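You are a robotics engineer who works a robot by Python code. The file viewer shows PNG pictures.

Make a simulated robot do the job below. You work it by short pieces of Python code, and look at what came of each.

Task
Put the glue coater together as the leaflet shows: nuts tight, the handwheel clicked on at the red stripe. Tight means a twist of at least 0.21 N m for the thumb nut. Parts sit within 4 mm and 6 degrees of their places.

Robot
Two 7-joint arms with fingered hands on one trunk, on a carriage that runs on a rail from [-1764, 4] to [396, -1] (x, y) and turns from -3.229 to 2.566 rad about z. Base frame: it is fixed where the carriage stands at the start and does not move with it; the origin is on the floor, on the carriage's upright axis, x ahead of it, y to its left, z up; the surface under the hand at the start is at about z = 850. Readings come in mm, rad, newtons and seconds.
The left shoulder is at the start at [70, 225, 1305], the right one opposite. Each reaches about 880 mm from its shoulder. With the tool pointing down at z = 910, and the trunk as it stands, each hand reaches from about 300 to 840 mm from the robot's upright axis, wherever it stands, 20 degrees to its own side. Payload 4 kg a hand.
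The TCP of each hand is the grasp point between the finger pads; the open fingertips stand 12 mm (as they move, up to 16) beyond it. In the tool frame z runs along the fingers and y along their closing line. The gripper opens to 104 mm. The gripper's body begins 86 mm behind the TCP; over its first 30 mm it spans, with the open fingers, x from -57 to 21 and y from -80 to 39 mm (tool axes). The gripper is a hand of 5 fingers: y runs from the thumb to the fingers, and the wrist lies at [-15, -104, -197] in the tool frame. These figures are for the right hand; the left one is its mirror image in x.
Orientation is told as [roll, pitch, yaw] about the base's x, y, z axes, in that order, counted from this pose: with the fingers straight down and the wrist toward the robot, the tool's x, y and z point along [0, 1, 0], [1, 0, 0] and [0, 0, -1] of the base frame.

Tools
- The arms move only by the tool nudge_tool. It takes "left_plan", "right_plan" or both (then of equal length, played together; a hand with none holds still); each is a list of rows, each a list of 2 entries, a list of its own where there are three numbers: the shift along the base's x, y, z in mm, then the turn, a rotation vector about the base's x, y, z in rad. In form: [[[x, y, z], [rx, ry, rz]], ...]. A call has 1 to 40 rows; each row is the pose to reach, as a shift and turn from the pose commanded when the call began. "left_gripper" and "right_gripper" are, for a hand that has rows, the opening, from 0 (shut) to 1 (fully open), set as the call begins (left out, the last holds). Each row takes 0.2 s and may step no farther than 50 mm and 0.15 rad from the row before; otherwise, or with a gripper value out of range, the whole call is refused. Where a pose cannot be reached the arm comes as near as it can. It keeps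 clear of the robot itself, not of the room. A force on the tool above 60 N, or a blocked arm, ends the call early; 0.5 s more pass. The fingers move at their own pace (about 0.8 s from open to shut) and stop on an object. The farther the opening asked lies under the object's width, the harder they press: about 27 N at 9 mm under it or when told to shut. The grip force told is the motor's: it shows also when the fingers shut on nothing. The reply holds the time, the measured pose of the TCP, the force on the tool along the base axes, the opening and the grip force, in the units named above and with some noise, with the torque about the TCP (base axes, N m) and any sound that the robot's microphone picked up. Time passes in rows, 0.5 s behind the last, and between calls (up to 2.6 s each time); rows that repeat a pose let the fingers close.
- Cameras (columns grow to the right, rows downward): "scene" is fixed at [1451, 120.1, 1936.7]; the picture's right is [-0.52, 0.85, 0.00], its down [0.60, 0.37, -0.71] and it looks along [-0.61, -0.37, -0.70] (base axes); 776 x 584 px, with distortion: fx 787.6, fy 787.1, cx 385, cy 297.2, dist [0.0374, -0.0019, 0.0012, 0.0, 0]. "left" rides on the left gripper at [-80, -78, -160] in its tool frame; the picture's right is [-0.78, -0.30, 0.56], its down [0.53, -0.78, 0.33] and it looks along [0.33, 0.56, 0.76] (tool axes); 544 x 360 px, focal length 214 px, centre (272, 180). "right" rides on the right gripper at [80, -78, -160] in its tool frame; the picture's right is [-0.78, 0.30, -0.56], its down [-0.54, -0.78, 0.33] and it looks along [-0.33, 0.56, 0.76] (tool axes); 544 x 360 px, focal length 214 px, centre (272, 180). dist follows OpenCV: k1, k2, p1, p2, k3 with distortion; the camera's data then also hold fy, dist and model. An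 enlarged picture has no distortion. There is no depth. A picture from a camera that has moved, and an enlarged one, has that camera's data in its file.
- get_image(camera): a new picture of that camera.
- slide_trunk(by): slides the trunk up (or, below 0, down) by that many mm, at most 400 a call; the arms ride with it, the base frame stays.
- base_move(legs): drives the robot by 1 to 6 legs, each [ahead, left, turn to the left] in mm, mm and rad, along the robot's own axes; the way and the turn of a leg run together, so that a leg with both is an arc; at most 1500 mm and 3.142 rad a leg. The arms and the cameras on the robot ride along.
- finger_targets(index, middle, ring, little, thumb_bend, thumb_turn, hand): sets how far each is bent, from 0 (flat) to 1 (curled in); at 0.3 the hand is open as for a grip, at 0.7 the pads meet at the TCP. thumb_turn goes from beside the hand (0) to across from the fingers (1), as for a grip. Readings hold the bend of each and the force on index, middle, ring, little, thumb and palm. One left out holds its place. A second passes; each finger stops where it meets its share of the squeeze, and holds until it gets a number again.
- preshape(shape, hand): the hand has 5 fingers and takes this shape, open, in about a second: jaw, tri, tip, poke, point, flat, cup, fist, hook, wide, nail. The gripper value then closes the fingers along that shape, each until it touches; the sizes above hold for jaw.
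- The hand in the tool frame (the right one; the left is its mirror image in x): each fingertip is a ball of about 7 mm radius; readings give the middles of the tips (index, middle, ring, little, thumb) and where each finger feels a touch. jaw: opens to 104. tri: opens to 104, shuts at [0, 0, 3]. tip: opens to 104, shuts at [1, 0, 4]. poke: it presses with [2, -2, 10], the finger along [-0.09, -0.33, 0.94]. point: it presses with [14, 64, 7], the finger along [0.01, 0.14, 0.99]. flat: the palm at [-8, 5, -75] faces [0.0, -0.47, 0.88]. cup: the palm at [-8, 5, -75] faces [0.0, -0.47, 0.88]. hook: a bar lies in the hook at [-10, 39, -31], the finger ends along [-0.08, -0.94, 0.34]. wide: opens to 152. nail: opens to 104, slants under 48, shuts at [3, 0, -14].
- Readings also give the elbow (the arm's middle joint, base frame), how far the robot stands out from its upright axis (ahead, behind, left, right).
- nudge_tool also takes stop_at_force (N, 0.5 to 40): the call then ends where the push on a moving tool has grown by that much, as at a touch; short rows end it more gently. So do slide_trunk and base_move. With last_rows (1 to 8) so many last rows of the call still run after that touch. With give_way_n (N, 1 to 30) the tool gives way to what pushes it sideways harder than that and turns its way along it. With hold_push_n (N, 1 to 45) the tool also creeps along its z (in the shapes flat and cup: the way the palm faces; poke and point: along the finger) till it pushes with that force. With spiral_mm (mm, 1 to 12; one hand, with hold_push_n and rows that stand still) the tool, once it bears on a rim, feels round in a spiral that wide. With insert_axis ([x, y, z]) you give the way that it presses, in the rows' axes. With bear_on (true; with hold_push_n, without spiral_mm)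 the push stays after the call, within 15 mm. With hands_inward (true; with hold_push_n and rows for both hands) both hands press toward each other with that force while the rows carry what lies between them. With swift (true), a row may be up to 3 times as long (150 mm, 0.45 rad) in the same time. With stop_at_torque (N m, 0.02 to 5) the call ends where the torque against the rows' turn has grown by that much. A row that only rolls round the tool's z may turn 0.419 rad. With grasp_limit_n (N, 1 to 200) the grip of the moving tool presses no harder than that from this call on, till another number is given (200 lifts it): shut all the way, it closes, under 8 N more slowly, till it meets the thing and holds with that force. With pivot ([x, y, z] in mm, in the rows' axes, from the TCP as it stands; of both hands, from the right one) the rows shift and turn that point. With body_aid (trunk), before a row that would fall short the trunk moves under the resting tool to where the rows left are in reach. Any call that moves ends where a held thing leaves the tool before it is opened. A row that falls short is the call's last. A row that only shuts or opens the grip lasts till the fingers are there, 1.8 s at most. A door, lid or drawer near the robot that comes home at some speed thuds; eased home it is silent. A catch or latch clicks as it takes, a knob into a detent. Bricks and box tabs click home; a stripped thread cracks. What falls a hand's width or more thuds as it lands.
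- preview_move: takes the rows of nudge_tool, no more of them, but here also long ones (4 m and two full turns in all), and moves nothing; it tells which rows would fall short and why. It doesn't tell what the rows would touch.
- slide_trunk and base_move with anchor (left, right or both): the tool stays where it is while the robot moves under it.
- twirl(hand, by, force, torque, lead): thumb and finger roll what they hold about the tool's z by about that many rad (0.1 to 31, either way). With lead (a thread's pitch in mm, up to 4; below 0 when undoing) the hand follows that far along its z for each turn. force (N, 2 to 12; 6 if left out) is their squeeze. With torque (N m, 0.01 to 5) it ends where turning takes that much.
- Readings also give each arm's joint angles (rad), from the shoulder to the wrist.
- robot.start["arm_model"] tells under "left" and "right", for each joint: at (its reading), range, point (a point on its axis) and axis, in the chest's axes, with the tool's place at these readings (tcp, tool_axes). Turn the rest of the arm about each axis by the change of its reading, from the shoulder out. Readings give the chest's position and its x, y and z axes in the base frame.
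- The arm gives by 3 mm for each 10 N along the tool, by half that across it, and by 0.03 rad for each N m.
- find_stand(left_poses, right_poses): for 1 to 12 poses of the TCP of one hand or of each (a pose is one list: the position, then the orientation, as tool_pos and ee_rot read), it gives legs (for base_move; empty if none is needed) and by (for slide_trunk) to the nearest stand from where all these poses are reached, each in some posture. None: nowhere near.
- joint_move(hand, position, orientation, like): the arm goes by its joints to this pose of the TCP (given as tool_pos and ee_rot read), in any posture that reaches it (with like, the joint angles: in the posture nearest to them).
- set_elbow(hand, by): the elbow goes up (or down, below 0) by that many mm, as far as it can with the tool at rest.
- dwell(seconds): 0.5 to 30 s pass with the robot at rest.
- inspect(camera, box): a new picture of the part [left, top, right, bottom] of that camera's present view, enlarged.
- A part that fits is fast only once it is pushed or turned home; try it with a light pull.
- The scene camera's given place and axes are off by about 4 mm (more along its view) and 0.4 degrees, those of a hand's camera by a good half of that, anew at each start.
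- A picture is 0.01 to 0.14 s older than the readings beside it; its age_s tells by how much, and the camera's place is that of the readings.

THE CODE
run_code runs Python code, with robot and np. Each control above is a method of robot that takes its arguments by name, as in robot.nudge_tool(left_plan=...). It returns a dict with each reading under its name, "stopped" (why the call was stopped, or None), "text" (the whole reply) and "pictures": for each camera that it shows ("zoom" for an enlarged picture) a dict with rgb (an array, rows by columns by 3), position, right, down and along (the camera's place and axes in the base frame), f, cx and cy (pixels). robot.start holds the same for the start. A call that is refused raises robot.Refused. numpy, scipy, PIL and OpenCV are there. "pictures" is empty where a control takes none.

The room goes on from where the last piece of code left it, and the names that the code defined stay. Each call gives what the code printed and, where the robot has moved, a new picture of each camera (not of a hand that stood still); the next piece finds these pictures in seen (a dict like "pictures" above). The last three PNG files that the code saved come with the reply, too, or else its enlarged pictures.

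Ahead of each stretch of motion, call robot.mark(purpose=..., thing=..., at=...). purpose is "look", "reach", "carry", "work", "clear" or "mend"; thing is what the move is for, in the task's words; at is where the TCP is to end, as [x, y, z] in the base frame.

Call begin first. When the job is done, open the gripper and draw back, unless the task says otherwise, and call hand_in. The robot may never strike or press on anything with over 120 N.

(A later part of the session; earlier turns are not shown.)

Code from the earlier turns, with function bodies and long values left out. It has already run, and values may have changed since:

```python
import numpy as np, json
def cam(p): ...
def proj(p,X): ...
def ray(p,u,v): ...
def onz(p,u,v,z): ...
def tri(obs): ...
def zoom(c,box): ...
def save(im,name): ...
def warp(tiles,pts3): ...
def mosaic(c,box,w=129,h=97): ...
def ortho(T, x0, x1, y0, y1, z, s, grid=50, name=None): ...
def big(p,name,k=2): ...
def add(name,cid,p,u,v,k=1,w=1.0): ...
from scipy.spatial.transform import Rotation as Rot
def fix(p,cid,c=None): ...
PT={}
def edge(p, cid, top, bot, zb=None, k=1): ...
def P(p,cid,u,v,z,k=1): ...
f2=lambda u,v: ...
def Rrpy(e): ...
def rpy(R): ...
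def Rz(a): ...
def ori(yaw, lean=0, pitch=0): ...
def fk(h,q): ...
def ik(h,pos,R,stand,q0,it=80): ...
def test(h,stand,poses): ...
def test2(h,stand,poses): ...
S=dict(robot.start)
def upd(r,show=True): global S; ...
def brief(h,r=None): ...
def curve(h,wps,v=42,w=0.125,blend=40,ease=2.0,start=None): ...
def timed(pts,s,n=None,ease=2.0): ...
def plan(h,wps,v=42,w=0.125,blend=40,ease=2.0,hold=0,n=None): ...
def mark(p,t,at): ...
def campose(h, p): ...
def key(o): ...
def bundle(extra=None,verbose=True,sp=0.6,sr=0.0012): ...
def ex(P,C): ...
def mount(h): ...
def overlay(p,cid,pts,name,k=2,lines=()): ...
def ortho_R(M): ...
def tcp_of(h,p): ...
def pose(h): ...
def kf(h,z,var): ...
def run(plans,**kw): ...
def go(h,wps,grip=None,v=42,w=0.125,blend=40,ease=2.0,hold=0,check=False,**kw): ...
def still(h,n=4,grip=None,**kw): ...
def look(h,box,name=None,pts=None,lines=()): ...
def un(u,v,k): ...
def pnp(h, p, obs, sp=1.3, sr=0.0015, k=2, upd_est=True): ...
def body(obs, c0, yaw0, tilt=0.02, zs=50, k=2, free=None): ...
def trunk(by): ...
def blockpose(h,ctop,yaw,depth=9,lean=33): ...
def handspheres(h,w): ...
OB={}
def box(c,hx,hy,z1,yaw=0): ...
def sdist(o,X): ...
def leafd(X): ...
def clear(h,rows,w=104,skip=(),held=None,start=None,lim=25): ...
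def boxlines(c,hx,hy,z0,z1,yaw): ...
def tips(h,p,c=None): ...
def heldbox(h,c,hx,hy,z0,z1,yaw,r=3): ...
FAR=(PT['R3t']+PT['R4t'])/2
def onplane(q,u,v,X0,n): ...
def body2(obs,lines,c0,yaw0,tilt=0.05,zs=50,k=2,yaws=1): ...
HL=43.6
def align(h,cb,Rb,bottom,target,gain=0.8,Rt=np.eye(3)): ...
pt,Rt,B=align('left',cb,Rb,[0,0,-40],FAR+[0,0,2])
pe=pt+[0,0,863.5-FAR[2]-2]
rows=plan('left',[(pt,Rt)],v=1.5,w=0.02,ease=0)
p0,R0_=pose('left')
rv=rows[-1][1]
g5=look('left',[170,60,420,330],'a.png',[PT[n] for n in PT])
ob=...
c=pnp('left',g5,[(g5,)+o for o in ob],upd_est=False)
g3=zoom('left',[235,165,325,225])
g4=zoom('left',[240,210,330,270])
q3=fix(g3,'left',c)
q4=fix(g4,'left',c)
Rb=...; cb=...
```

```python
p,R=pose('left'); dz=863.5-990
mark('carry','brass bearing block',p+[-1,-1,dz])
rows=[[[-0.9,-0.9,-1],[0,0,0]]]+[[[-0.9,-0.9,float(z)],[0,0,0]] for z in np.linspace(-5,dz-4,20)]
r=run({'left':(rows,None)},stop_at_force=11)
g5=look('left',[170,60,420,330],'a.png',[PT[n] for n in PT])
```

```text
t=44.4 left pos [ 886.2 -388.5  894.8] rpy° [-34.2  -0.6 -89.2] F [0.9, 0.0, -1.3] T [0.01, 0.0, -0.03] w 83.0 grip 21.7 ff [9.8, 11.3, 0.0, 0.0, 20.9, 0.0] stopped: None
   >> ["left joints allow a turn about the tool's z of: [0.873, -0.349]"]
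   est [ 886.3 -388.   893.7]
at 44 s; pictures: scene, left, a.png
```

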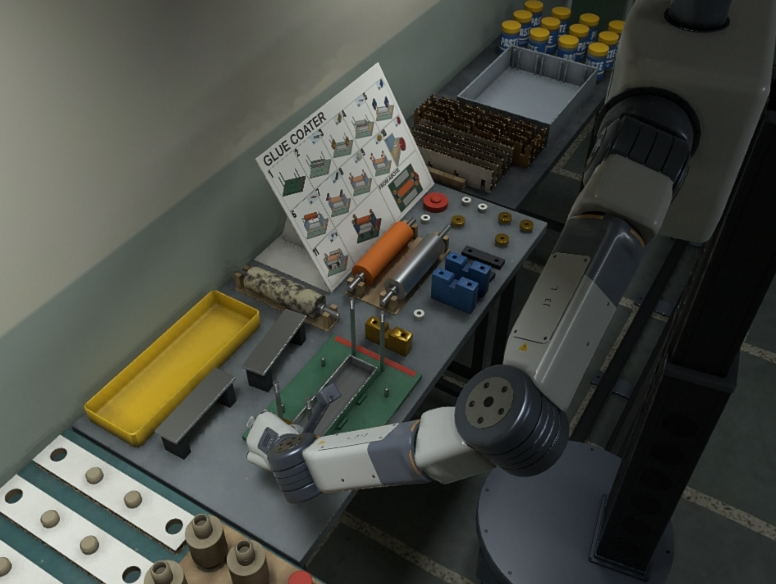

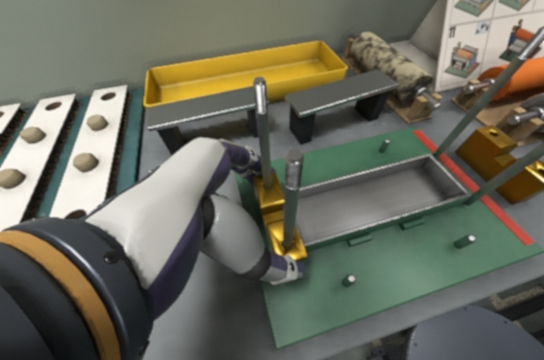

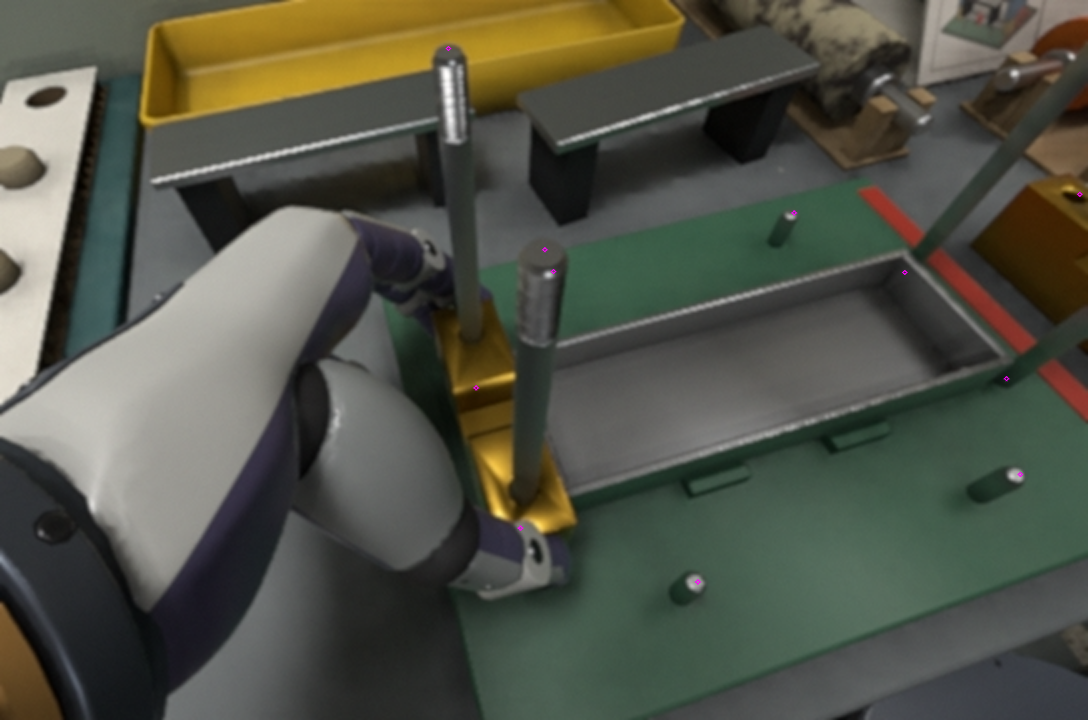

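```python
for n,u,v in [('R3t',541,260),('R4t',448,54),('D1t',1015,474),('D2t',791,215),('D3t',694,581)]: add(n,'left',g5,u,v,2)
s=bundle(ex,verbose='GRD',sp=1.1)
mark('clear','brass bearing block',[886,-388,894])
r=still('left',1,grip=1.0)
mark('reach','second brass bearing block',[598,-386,930])
r=upd(robot.preshape(shape='tri',hand='right'))
OB['Gfar']=box(FAR,12,44,904)
cA=(PT['GA1']+PT['GA2'])/2; yA=np.degrees(np.arctan2(*(PT['GA2']-PT['GA1'])[1::-1])); print(cA,yA)
pA,RA=blockpose('right',cA,yA)
p,R=pose('left')
WL=[(p+[25,0,40],R,30),((950,-380,1060),ori(-90,20))]
WR=[((330,-400,1150),ori(-88,-15),150),(pA+[-25,0,110],RA,50),(pA+[-4,0,45],RA)]
def plan2(WL,WR,vl=42,vr=42,dl=0,dr=0,**k):
    a=[[[0,0,0],[0,0,0]]]*dl+plan('left',WL,v=vl,**k); b=[[[0,0,0],[0,0,0]]]*dr+plan('right',WR,v=vr,**k); n=max(len(a),len(b))
    return a+[a[-1]]*(n-len(a)), b+[b[-1]]*(n-len(b))
a,b=plan2(WL,WR,vl=25)
clear('left',a); clear('right',b); print(len(a),robot.preview_move(left_plan=a,right_plan=b)['text'])
```

```text
rms 0.854198480326965
scene [-0.8   1.5   5.31] [ 7.3  0.7 -0. ]
left [ 1.04  1.39 -4.85] [-3.5 -2.4 -2.3]
right [-1.74  0.75 -2.06] [ 3.  -2.6  0.3]
   left [ 349.6 -455.3 1357.8] [ 0.2 -0.2  0.5] [ 0.3  0.  -0.1]
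   left [ 441.8 -120.5 1357.3] [0.  0.1 1. ] [ 1.2 -0.8 -0.7]
   left [ 507.7 -255.9 1107.4] [-0.4 -0.  -0.9] [-0.5 -1.1  1.1]
   left [ 695.6 -310.2 1060.1] [0.2 1.7 0.7] [0.2 0.3 0.1]
   left [ 705.7 -308.9 1042. ] [ 0.1 -0.8 -0.8] [-0.8 -0.3 -1.3]
   left [ 905.3 -310.1 1225.9] [0.5 0.1 0.3] [-0.1  0.5 -0.5]
   left [ 907.2 -307.2 1071.5] [-0.3 -0.4 -1.3] [-0.3  0.1  0.1]
   left [ 908.2 -306.  1198.7] [ 0.5 -0.6  0.4] [-0.5  0.6  0.9]
   left [1051.6 -307.8 1096.1] [-1.   1.3 -0.4] [-0.3  0.7  0.4]
   left [1051.8 -313.9 1027.9] [ 0.6 -0.5 -0.3] [ 0.3 -0.5 -0.4]
   right [  68.2 -393.2 1396.6] [-0.2 -0.8  0.1] [ 0.4 -0.1  0.4]
   right [ 334.9 -387.4 1396.9] [-0.5  1.1 -0.4] [ 0.1 -0.4 -0.3]
D1t [ 719.8 -321.5  881.5] [0.3, 0.3, 0.4, 0.9, 0.7, 0.4, 0.5, 0.3, 0.7, 0.2, 0.5, 0.2]
D2t [ 719.5 -452.9  881.4] [0.7, 0.4, 0.8, 0.4, 0.6, 0.3, 0.3, 0.4, 0.5, 0.1]
D3t [ 839.5 -321.8  881.2] [0.5, 0.4, 0.3, 0.4, 0.4, 0.1, 0.3, 0.3, 0.9, 0.2, 0.5, 0.2]
D4t [ 838.9 -453.   881.4] [0.9, 0.8, 1.1, 0.2, 0.4, 0.3, 0.7]
GA1 [ 605.6 -356.3  892.3] [0.4, 0.1, 0.6, 0.3, 0.4, 0.2]
GA2 [ 605.3 -416.7  892.4] [0.3, 0.7, 0.3, 1.1, 0.0, 0.3, 0.3, 0.3]
GB1 [ 551.6 -291.4  892.3] [0.2, 0.3, 0.3]
GB2 [ 611.5 -301.2  892.5] [0.3, 0.2, 0.3, 0.3]
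R1b [ 675.2 -357.6  862.9] [0.9, 0.2, 0.5, 1.2, 1.2, 0.1, 0.7, 1.4]
R1t [ 675.1 -357.4 1009.7] [0.5, 0.4, 0.4, 0.8, 0.2, 0.6]
R2b [ 675.2 -417.6  862.7] [0.6, 0.6, 0.7, 0.2, 0.5, 1.6]
R2t [ 674.9 -417.2 1009.9] [0.5, 0.2, 0.3, 0.8, 0.6, 0.2]
R3b [ 884.9 -357.6  862.4] [0.3, 0.2, 0.7, 0.4, 0.7, 0.5, 0.5, 0.6]
R3t [ 884.4 -357.5 1009.7] [0.6, 0.4, 0.5, 0.4, 0.5, 0.1, 0.6, 0.5]
R4b [ 884.7 -417.5  862.5] [0.1, 0.8, 0.9, 0.8, 0.3]
R4t [ 884.4 -417.5 1009.8] [0.7, 0.4, 0.8, 0.2, 0.5, 0.3]
t=47.0 left pos [ 885.7 -388.   895.2] rpy° [-34.   -0.6 -89. ] F [1.1, -0.2, 1.2] T [0.03, 0.01, 0.03] w 102.9 grip 0.1 ff [0.0, 0.1, 0.1, 0.1, 0.1, 0.0] stopped: None
   >> ["left joints allow a turn about the tool's z of: [0.873, -0.349]"]
   est [ 886.3 -388.   893.7]
[ 605.465 -386.482  892.312] -90.31150670032713
clearance {'R3': (15.8, 'row0.2', (0, -59, 3)), 'R4': (10.2, 'row0.0', (-11, 44, -50)), 'table': (24.2, 'row0.0', (10, 59, 4)), 'base': (13.8, 'row0.0', (10, 59, 4)), 'tray': (23.3, 'row0.0', (0, -59, 3)), 'Gfar': (5.6, 'row1.0', (0, -59, 3))}
clearance {'GA': (22.1, 'row20.0', (-10, 59, 4))}
20 right hand would fall short: row 7, 8, 9, 10, 11, 12, 13, 14, 15, 16, 17, 18, 19 (row 7: joint 4 at its end (1 is at the shoulder); short by 43.0 mm and 0.035 rad; another posture of the arm reaches the last pose; with body_aid the robot looks for a place from which the rows are in reach)
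left fingertips at the last pose, as now bent (base frame): [[941.0, -434.0, 1059.0], [957.0, -438.0, 1053.0], [993.0, -372.0, 1104.0], [1005.0, -370.0, 1106.0], [949.0, -319.0, 1059.0]]
right fingertips at the last pose, as now bent (base frame): [[608.0, -444.0, 930.0], [594.0, -445.0, 920.0], [550.0, -379.0, 959.0], [538.0, -377.0, 956.0], [601.0, -326.0, 927.0]]
at 48 s; pictures: scene, left
```

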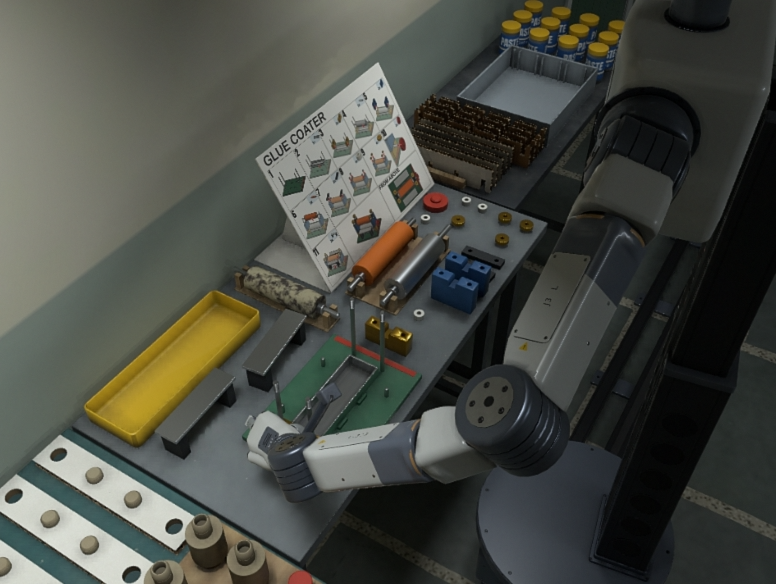

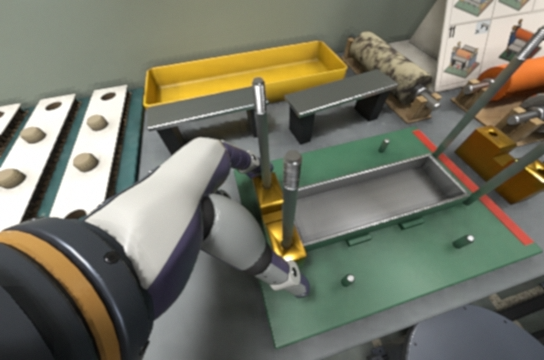

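```python
WR=[((150,-490,1110),ori(-85,-5),150),((450,-450,1020),ori(-90,-22),120),(pA+[-25,-5,100],RA,40),(pA+[-4,0,45],RA)]
a,b=plan2(WL,WR,vl=25)
clear('right',b); print(len(a),robot.preview_move(left_plan=a,right_plan=b)['text'])
```

```text
clearance {'GA': (22.1, 'row21.0', (-10, 59, 4))}
21 every row is in reach
left fingertips at the last pose, as now bent (base frame): [[941.0, -434.0, 1059.0], [957.0, -438.0, 1053.0], [993.0, -372.0, 1104.0], [1005.0, -370.0, 1106.0], [949.0, -319.0, 1059.0]]
right fingertips at the last pose, as now bent (base frame): [[608.0, -444.0, 930.0], [594.0, -445.0, 920.0], [550.0, -379.0, 959.0], [538.0, -377.0, 956.0], [601.0, -326.0, 927.0]]
at 48 s; pictures: scene
```

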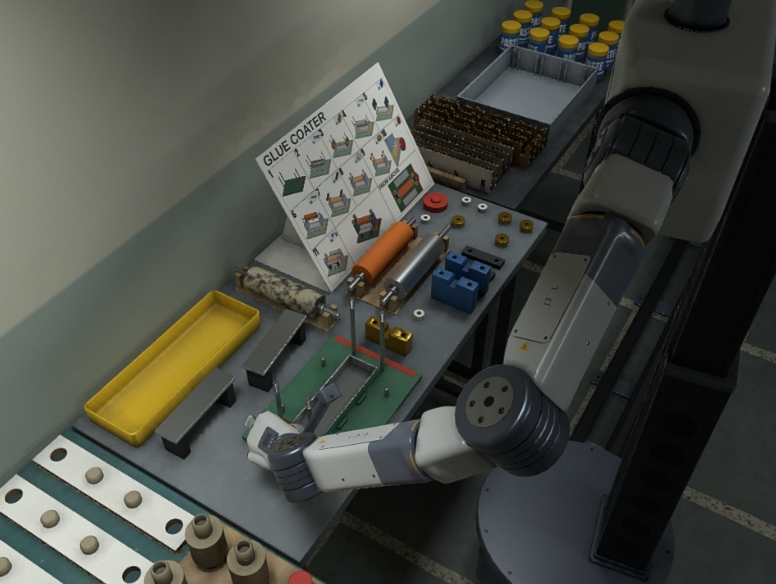

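```python
r=run({'left':(a,None),'right':(b,1.0)})
print(S['right_fingertips'],S['right_joint angles'],S['right_elbow'],S['chest position'])
h1=look('right',[100,40,380,330],'a.png',[PT[n] for n in PT],boxlines(cA,43.7,12,852.4,892.4,yA))
```

```text
t=52.8 left pos [ 950.  -379.9 1059.1] rpy° [-20.1   0.1 -89.8] F [0.1, 0.8, -0.1] T [-0.02, -0.01, 0.0] w 102.9 grip 0.1 ff [0.0, 0.0, 0.1, 0.0, 0.0, 0.1] stopped: None
   >> ["left joints allow a turn about the tool's z of: [1.745, -0.175]", "right joints allow a turn about the tool's z of: [0.349, -4.712]"]
   est [ 950.  -379.9 1059.4]
t=52.8 right pos [ 600.9 -385.8  929.2] rpy° [ 33.1   0.1 -90.2] F [0.4, 0.6, 0.5] T [0.0, 0.0, -0.05] w 102.2 grip 0.0 ff [0.0, 0.1, 0.0, 0.0, 0.0, 0.1] stopped: None
   >> ["left joints allow a turn about the tool's z of: [1.745, -0.175]", "right joints allow a turn about the tool's z of: [0.349, -4.712]"]
   est [ 600.3 -386.1  928.8]
[[8.1, 57.8, 3.5], [-8.3, 58.8, 3.9], [-24.8, -6.8, -54.8], [-35.7, -7.8, -62.8], [0.3, -60.5, 2.3]] [0.119, 0.068, -1.002, 1.74, -0.34, -1.044, 1.482] [185.1, -157.9, 1046.8] [395.2, -0.3, 1385.9]
at 53 s; pictures: scene, right, left, a.png
```

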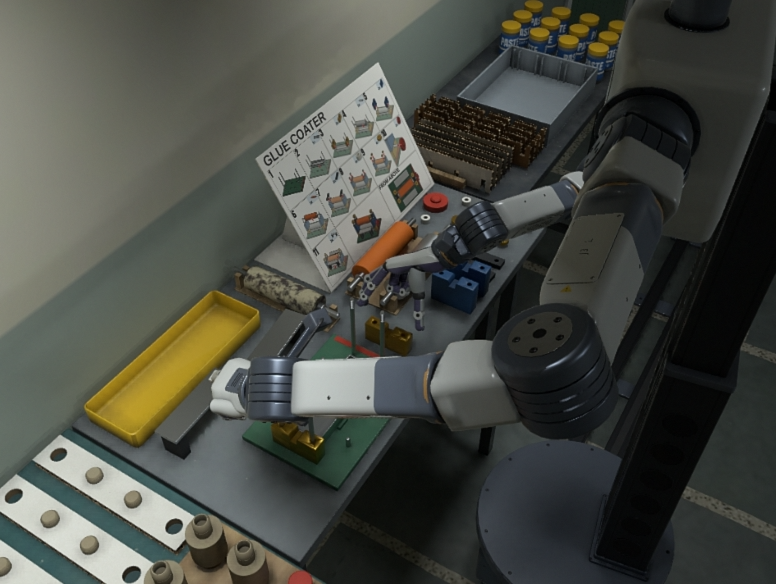

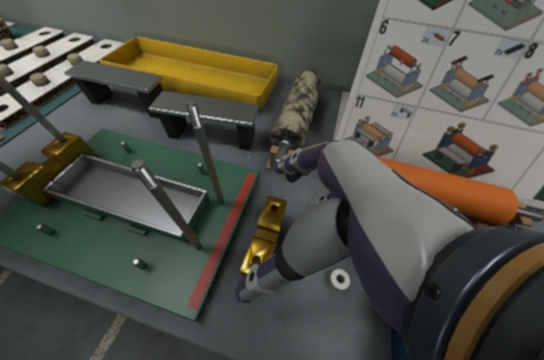

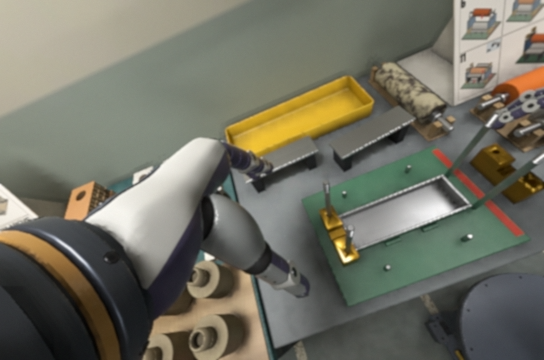

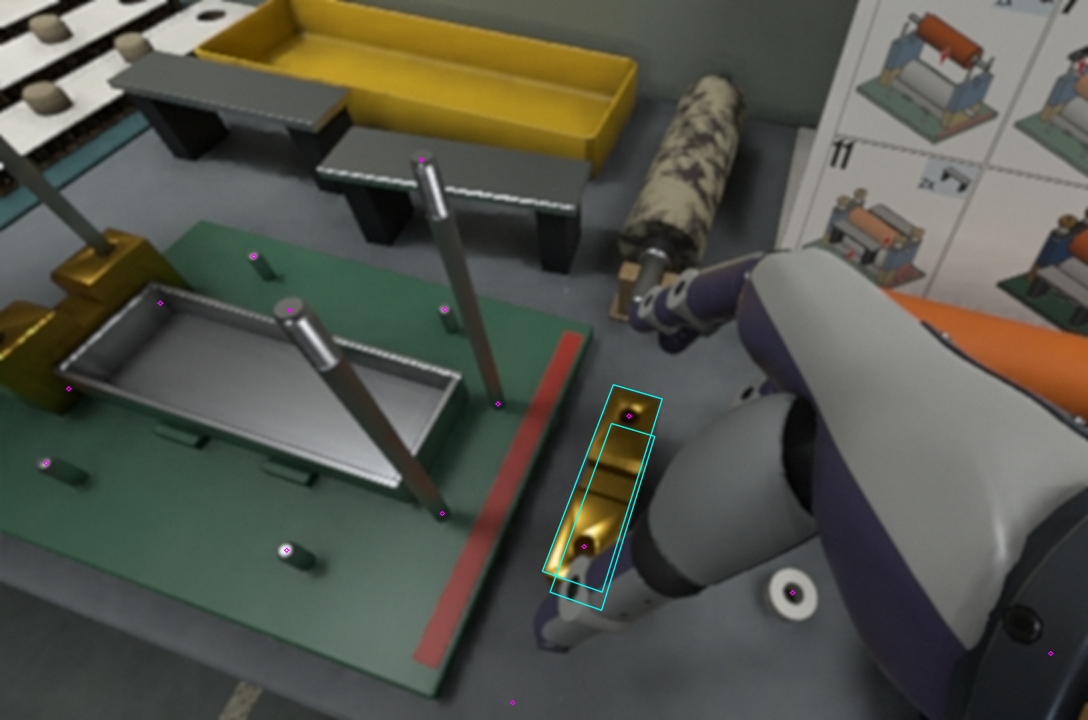

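```python
ob=[('R1t',290,308),('R2t',422,160),('R1b',442,514),('R2b',497,403),('D1t',286,550),('D2t',444,310),('D3t',44,463),('D4t',253,257),('GA1',584,545),('GA2',628,416),('S0',792,593)]
for n,u,v in ob: add(n,'right',h1,u,v,2)
s=bundle(ex,verbose='GR',sp=1.1)
c=pnp('right',h1,[(h1,)+o for o in ob])
cA=(PT['GA1']+PT['GA2'])/2; yA=np.degrees(np.arctan2(*(PT['GA2']-PT['GA1'])[1::-1])); print(cA,yA)
pA,RA=blockpose('right',cA,yA)
mark('reach','second brass bearing block',pA)
r=go('right',[(pA+[0,0,20],RA,10),(pA,RA)],v=15)
r=still('right',1,grip=0.0,grasp_limit_n=22)
h2=zoom('right',[164,120,344,320]); overlay(h2,'right',tips('right',h2)+[PT[n] for n in ('GA1','GA2','R1b','R2b','S0')],'a.png')
```

```text
rms 0.8424578969375975
scene [-0.49  1.34  5.19] [ 7.3  0.4 -0.4]
left [ 1.09  1.34 -4.98] [-3.7 -2.7 -2.7]
right [-1.83  1.06 -2.21] [ 4.4 -2.   0.3]
   left [ 349.6 -455.3 1357.8] [ 0.2 -0.2  0.6] [ 0.3 -0.1 -0.1]
   left [ 441.8 -120.5 1357.3] [0.1 0.1 0.9] [ 1.1 -0.8 -0.7]
   left [ 507.7 -255.9 1107.4] [-0.3 -0.1 -0.9] [-0.4 -1.2  1.1]
   left [ 695.6 -310.2 1060.1] [0.1 1.7 0.7] [0.1 0.3 0.1]
   left [ 705.7 -308.9 1042. ] [ 0.  -0.8 -0.8] [-0.8 -0.2 -1.3]
   left [ 905.3 -310.1 1225.9] [0.4 0.1 0.3] [-0.2  0.5 -0.5]
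   left [ 907.2 -307.2 1071.5] [-0.3 -0.4 -1.3] [-0.3  0.1  0.1]
   left [ 908.2 -306.  1198.7] [ 0.5 -0.6  0.4] [-0.5  0.6  0.9]
   left [1051.6 -307.8 1096.1] [-1.   1.2 -0.4] [-0.3  0.8  0.3]
   left [1051.8 -313.9 1027.9] [ 0.7 -0.6 -0.3] [ 0.3 -0.4 -0.4]
   right [  68.2 -393.2 1396.6] [-0.2 -0.8  0.1] [ 0.3 -0.1  0.4]
   right [ 334.9 -387.4 1396.9] [-0.5  1.2 -0.3] [-0.4 -0.8 -0.4]
   right [ 581.5 -306.9 1107. ] [-0.1  0.  -0.1] [0.8 0.6 0.1]
GA1 [ 605.6 -356.4  892.3] [0.4, 0.0, 0.6, 0.2, 0.5, 0.2, 0.4]
GA2 [ 605.3 -416.7  892.4] [0.2, 0.7, 0.2, 1.2, 0.1, 0.3, 0.3, 0.3, 0.2]
GB1 [ 551.5 -291.4  892.3] [0.2, 0.3, 0.3]
GB2 [ 611.5 -301.2  892.5] [0.2, 0.2, 0.3, 0.3]
R1b [ 675.1 -357.6  862.9] [1.0, 0.2, 0.5, 1.2, 1.3, 0.1, 0.7, 1.5, 0.3]
R1t [ 675.1 -357.5 1009.8] [0.5, 0.3, 0.4, 0.8, 0.2, 0.6, 0.3]
R2b [ 675.3 -417.6  862.8] [0.6, 0.6, 0.8, 0.2, 0.5, 1.6, 0.4]
R2t [ 674.9 -417.3 1009.9] [0.5, 0.2, 0.3, 0.8, 0.5, 0.2, 0.2]
R3b [ 884.9 -357.5  862.5] [0.3, 0.3, 0.8, 0.4, 0.7, 0.5, 0.5, 0.6]
R3t [ 884.5 -357.3 1009.8] [0.6, 0.4, 0.5, 0.4, 0.5, 0.1, 0.6, 0.5]
R4b [ 884.7 -417.4  862.6] [0.1, 0.8, 1.0, 0.8, 0.3]
R4t [ 884.5 -417.4 1009.9] [0.7, 0.4, 0.8, 0.2, 0.5, 0.3]
pnp [-0.1  0.1 -0.1] [1.1 0.7 0.1] res [0.3 0.2 0.3 0.4 0.1 0.2 0.3 0.2 0.4 0.2 0.2] tcp [ 601.1 -385.2  929.4]
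[ 605.469 -386.547  892.385] -90.23854323010617
t=54.3 right pos [ 600.8 -386.3  882.7] rpy° [ 33.1   0.1 -90.2] F [-0.4, -0.1, 0.1] T [0.01, -0.01, 0.01] w 102.2 grip 0.1 ff [0.0, 0.0, 0.0, 0.1, 0.0, 0.0] stopped: None
   >> ["right joints allow a turn about the tool's z of: [0.349, -5.061]"]
   est [ 602.5 -386.5  883.2]
t=55.5 right pos [ 601.1 -385.9  882.7] rpy° [ 33.1   0.1 -90.2] F [-0.5, 0.3, -0.3] T [0.01, 0.04, -0.03] w 81.8 grip 22.0 ff [5.6, 3.8, 0.1, 0.0, 10.0, 0.0] stopped: None
   >> ["right joints allow a turn about the tool's z of: [0.349, -5.061]"]
   est [ 602.5 -386.5  883.2]
at 55 s; pictures: scene, right, a.png
```

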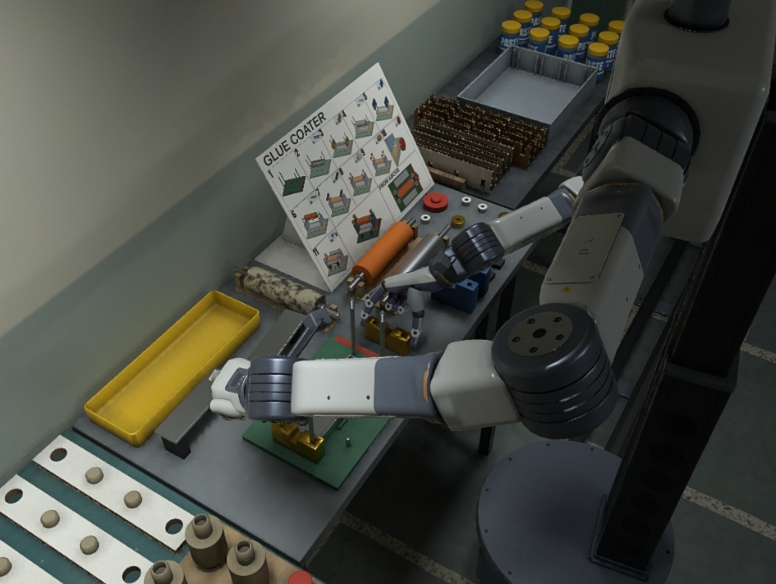

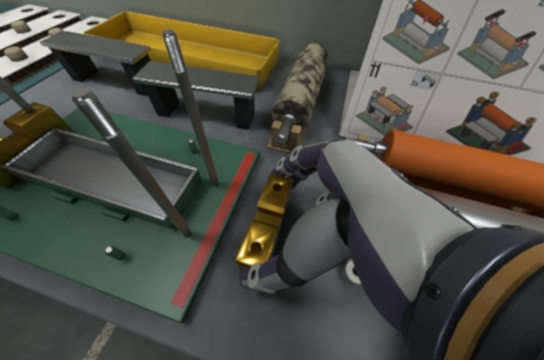

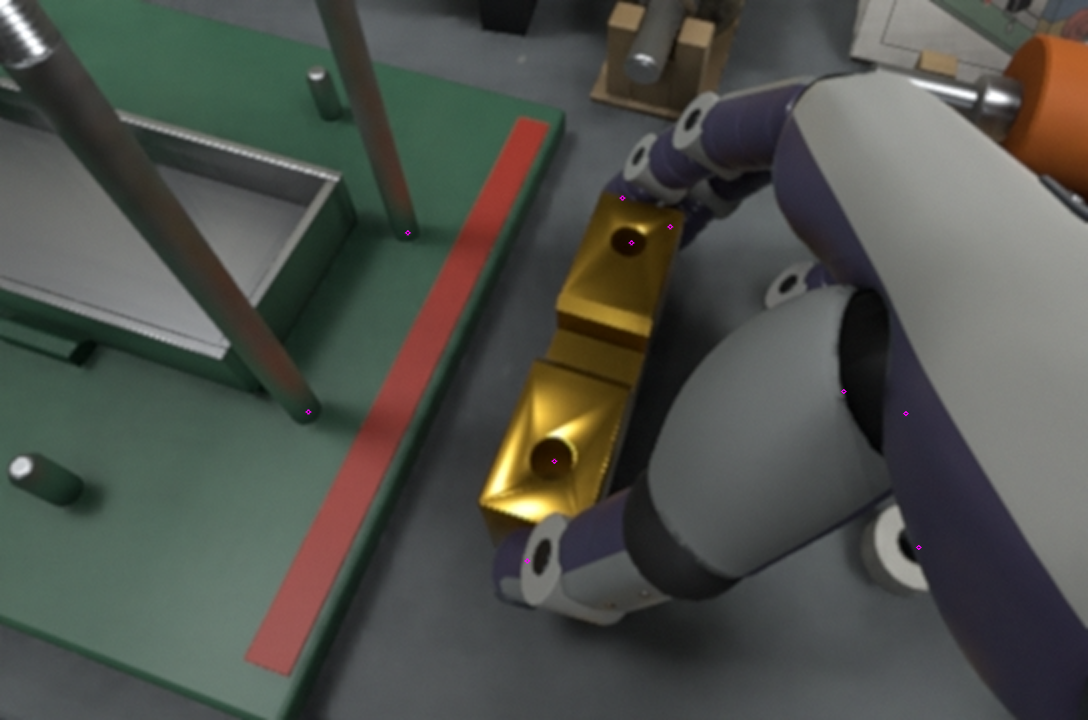

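```python
ZT=852.4
FAR=(PT['R3t']+PT['R4t'])/2; NEAR=(PT['R1t']+PT['R2t'])/2
held=heldbox('right',cA,12,44,ZT,892.4,0); del OB['GA']
p,R=pose('right'); dR=Rz(np.radians(-90-yA)); Rf=dR@R; off=dR@(cA-p)
hov=np.r_[NEAR[:2]-off[:2],NEAR[2]+8+(p[2]-ZT)]; print(hov)
W=[(p+[0,0,175],R,40),(hov+[-12,0,16],Rf,15),(hov,Rf)]
rows=plan('right',W,v=32); clear('right',rows,87,held=held,skip=('table',)); txt=robot.preview_move(right_plan=rows)['text']; print(txt)
if 'every row' in txt:
    mark('carry','second brass bearing block',hov)
    r=run({'right':(rows,None)})
    h3=look('right',[60,90,340,330],'a.png',[PT[n] for n in PT])
    s10=zoom('scene',[315,250,444,347]); big(s10,'b.png')
```

```text
[ 672.036 -387.29  1048.647]
clearance {'R1': (8.2, 'row10.0', 'held'), 'R2': (8.2, 'row10.0', 'held'), 'steel': (9.6, 'row0.0', (-46, 25, -85)), 'cradle+': (4.0, 'row0.0', (-42, 12, -50))}
every row is in reach
right fingertips at the last pose, as now bent (base frame): [[681.0, -436.0, 1050.0], [666.0, -437.0, 1040.0], [620.0, -381.0, 1082.0], [608.0, -380.0, 1081.0], [673.0, -338.0, 1046.0]]
t=58.4 right pos [ 670.9 -388.1 1047.3] rpy° [ 32.9  -0.2 -90. ] F [0.8, -1.1, -5.5] T [-0.03, -0.02, -0.01] w 82.3 grip 22.1 ff [11.9, 9.8, 0.1, 0.0, 21.6, 0.1] stopped: None
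   >> ["right joints allow a turn about the tool's z of: [0.0, -3.84]"]
   est [ 671.4 -387.7 1047.9]
at 58 s; pictures: scene, right, a.png, b.png
```

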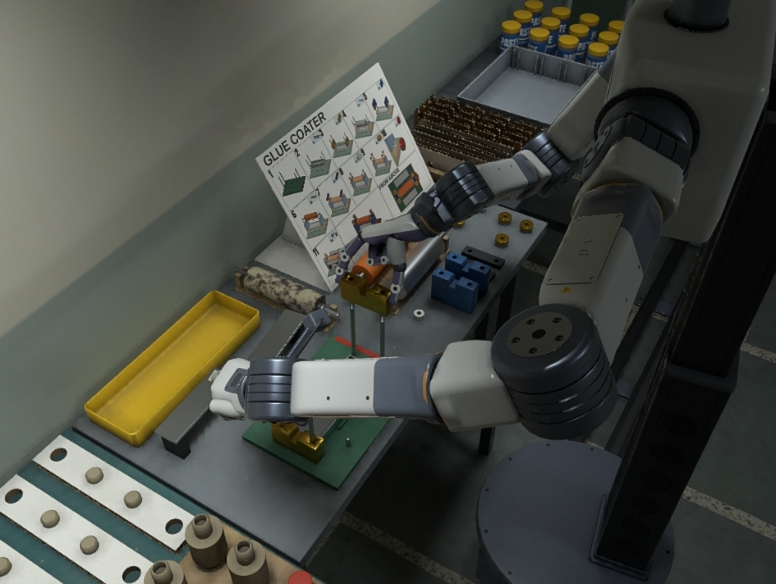

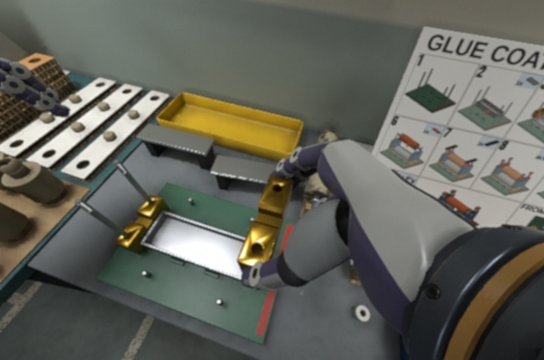

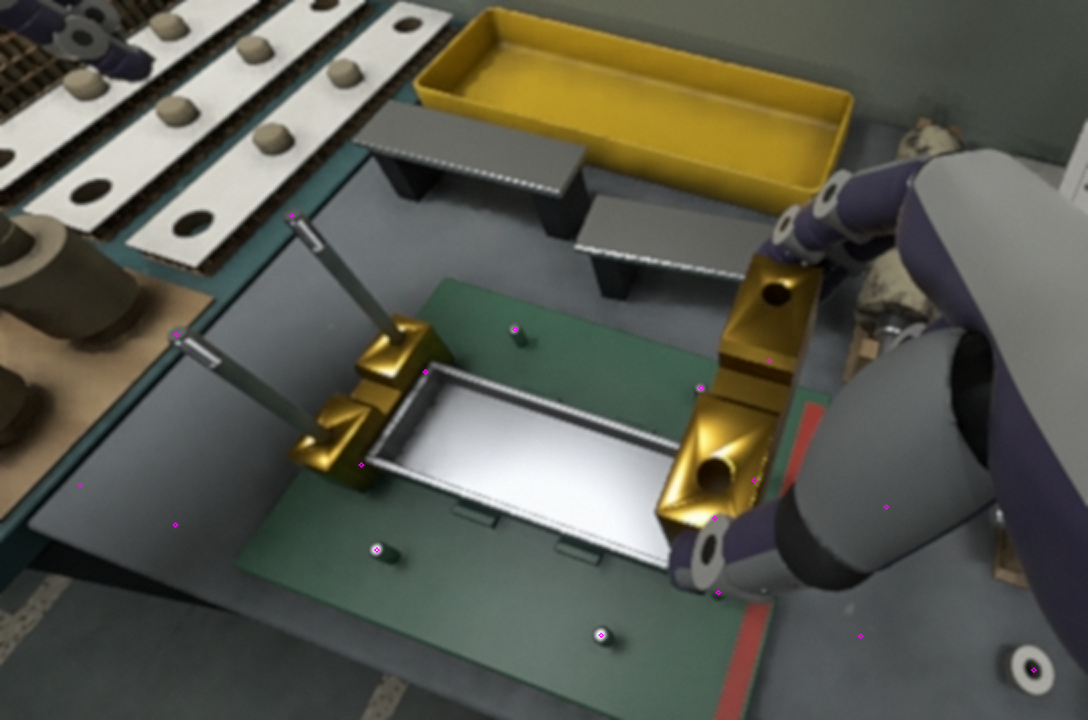

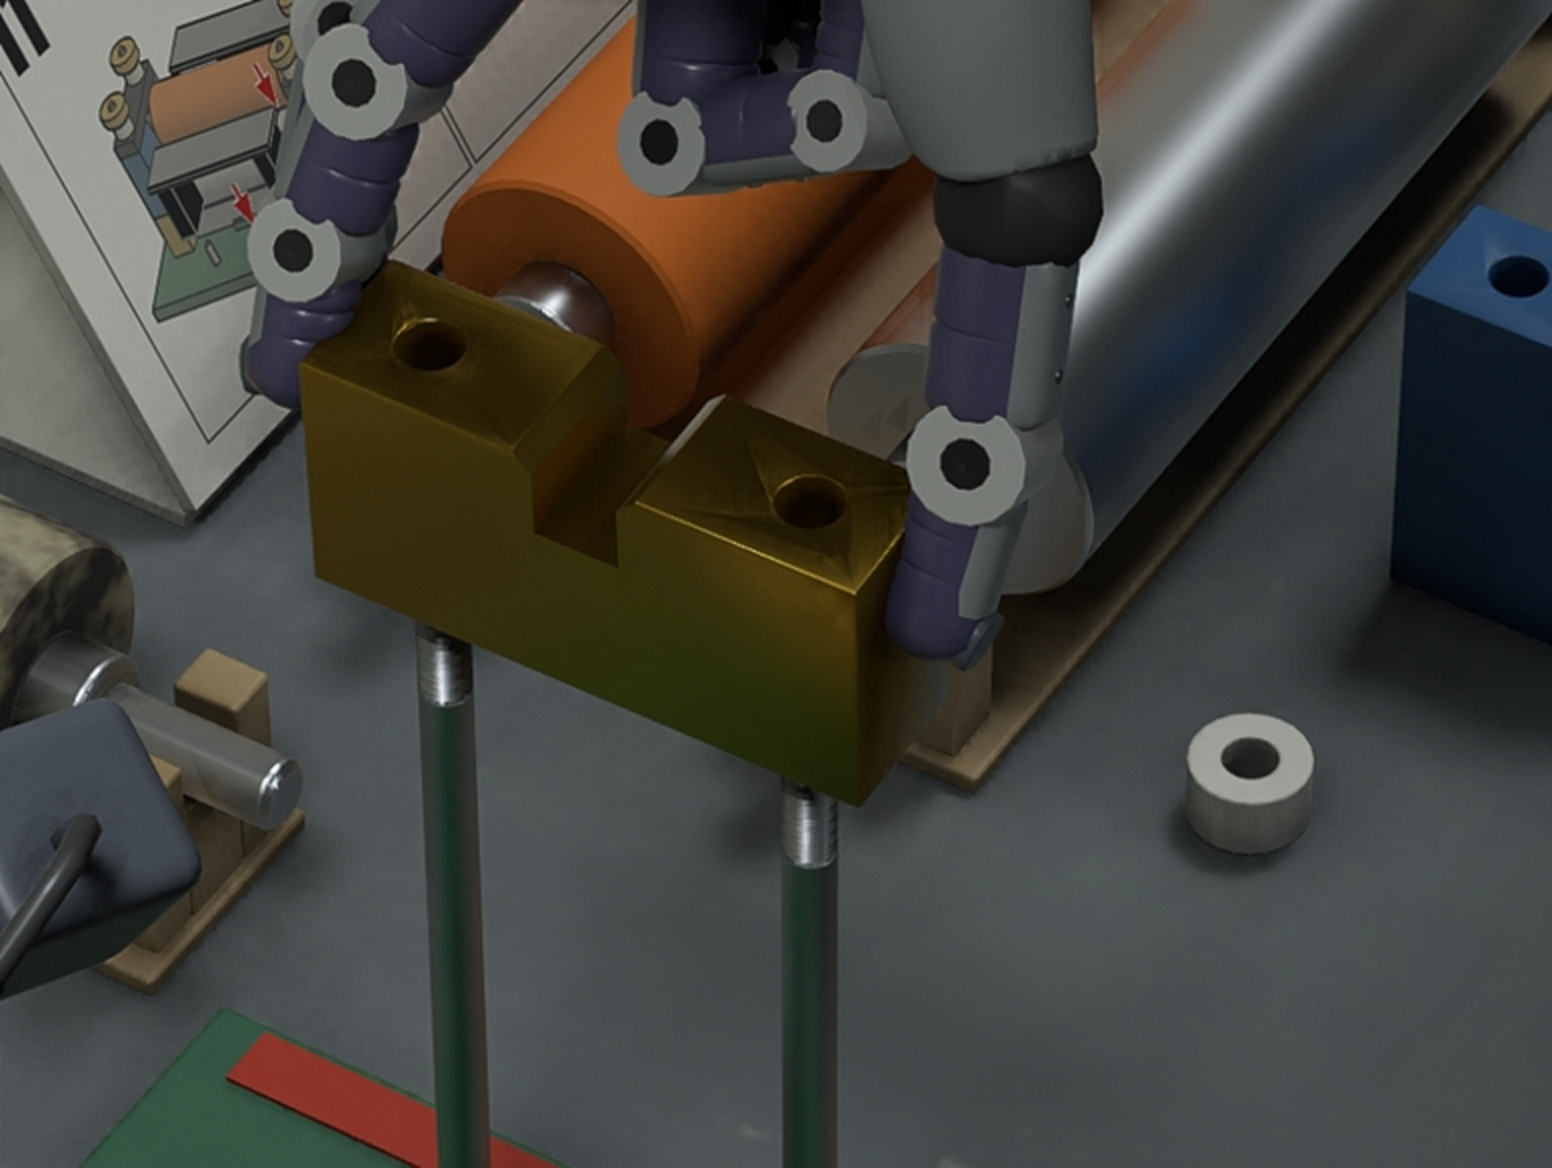

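```python
ob=[('R3t',178,335),('R4t',294,216),('D1t',601,635),('D2t',700,388),('D3t',377,550),('D4t',515,330),('S0',1032,669)]
for n,u,v in ob: add(n,'right',h3,u,v,2)
c=pnp('right',h3,[(h3,)+o for o in ob],upd_est=False)
qs=fix(s10,'scene'); q=fix(h3,'right',c)
cb,Rb=body2([(qs,(0,-30,0),428,343),(qs,(0,30,0),809,501),(qs,(12,-HL,0),301,358),(qs,(12,HL,0),855,594),(qs,(12,-HL,-40),316,576),(qs,(12,HL,-40),859,808),(qs,(-12,-HL,0),388,259),
  (q,(0,-30,0),776,293),(q,(0,30,0),714,474),(q,(12,HL,0),657,511),(q,(12,-HL,0),754,256)],[],[675,-387,1057],0)
print('hole bottoms',cb+Rb@[0,30,-40],cb+Rb@[0,-30,-40],'rods',PT['R1t'],PT['R2t'])
print([ (proj(qs,PT[n]-[0,0,21])+.5)*2-.5 for n in ('R1t','R2t')])
```

```text
pnp [ 0.  -0.3 -1.1] [ 0.7  0.6 -0. ] res [0.2 0.5 0.2 0.3 0.1 0.2 0.2] tcp [ 672.3 -388.1 1048.6]
body [ 674.4 -387.4 1055.5] tilt° [0.17 0.86] yaw° 0.78 sd [0.1 0.1 0.1] [0.1 0.3 0.1] res [ 0.3  0.4  0.2  0.  -0.4  0.9 -0.3 -0.2 -0.5 -0.4 -0.4 -0.9  0.7  0.1  0.3  0.7  0.5  0.2 -0.6  0.1 -0.2 -0.8  0.   0.1 -0. ]
hole bottoms [ 673.348 -357.306 1015.549] [ 674.167 -417.3   1015.361] rods [ 675.091 -357.451 1009.833] [ 674.883 -417.278 1009.945]
[array([807.159, 853.704]), array([444.825, 692.661])]
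at 58 s; pictures: none, as the robot has not moved
```

```python
def slide(h,pt,Rt,zend,force=11,thing='',over=3):
    p0,_=pose(h); rows=plan(h,[(pt,Rt)],v=2,w=0.02,ease=0); rv=rows[-1][1]
    n=max(2,int((pt[2]-zend+over)/6))
    for z in np.linspace(pt[2]-4,zend-over,n): rows.append([list(map(float,np.r_[pt[:2],z]-p0)),rv])
    mark('carry',thing,[pt[0],pt[1],zend])
    return run({h:(rows,None)},stop_at_force=force)
pt,Rt,B=align('right',cb,Rb,[0,0,-40],NEAR+[0,0.1,2],Rt=Rz(np.radians(-0.15))); print(pt,B)
r=slide('right',pt,Rt,pt[2]+862.7-NEAR[2]-2,thing='second brass bearing block')
h4=look('right',[60,60,340,330],'a.png',[PT[n] for n in PT])
```

```text
[ 672.236 -387.584 1044.298] [ 673.757 -387.303 1015.455]
t=60.9 right pos [ 671.9 -388.3 1020.7] rpy° [ 33.8  -0.1 -90.8] F [0.2, -0.4, -6.1] T [-0.03, 0.02, 0.0] w 80.2 grip 21.9 ff [12.0, 11.4, 0.0, 0.0, 22.9, 0.1] stopped: stopped in row 8 (right hand): the force on the tool changed by as much as was asked; the commanded pose now lies on the row's line, as far along as the tool got
   >> ["right joints allow a turn about the tool's z of: [0.175, -4.189]", "stopped in row 8 (right hand): the force on the tool changed by as much as was asked; the commanded pose now lies on the row's line, as far along as the tool got"]
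   est [ 671.9 -388.3 1020. ]
at 61 s; pictures: scene, right, a.png
```

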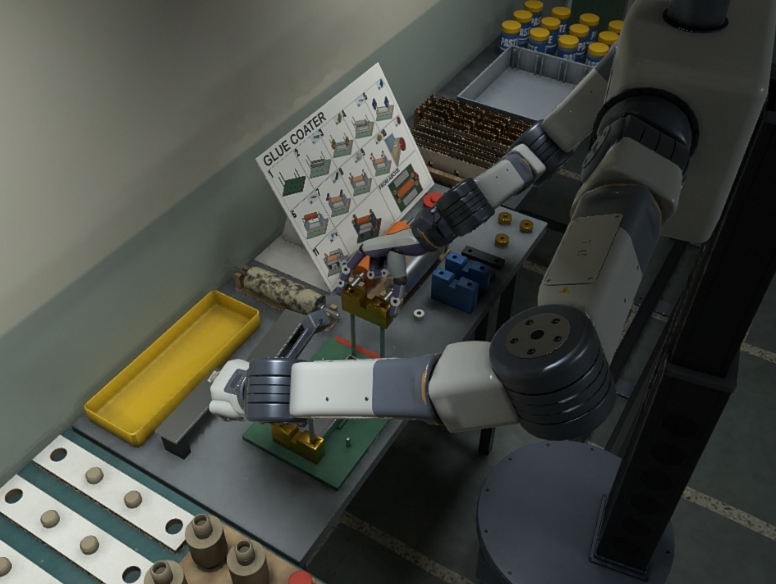

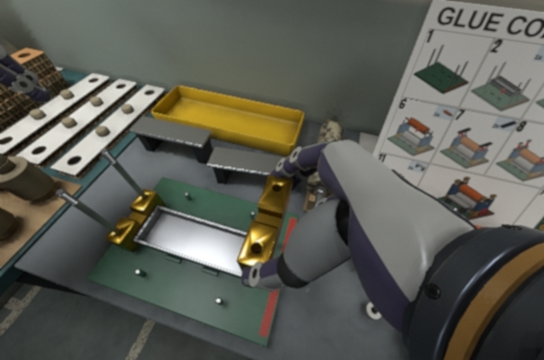

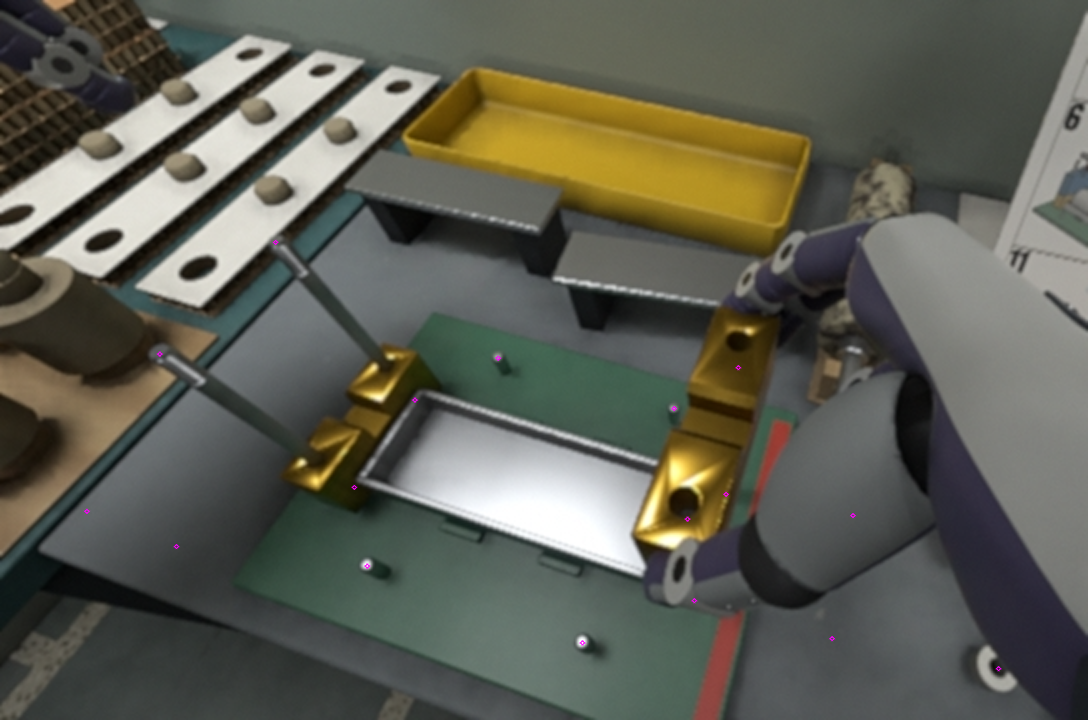

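```python
s11=zoom('scene',[315,250,444,347]); big(s11,'b.png')
h5=zoom('right',[214,210,304,270]); big(h5,'a.png')
```

```text
at 61 s; pictures: b.png, a.png
```

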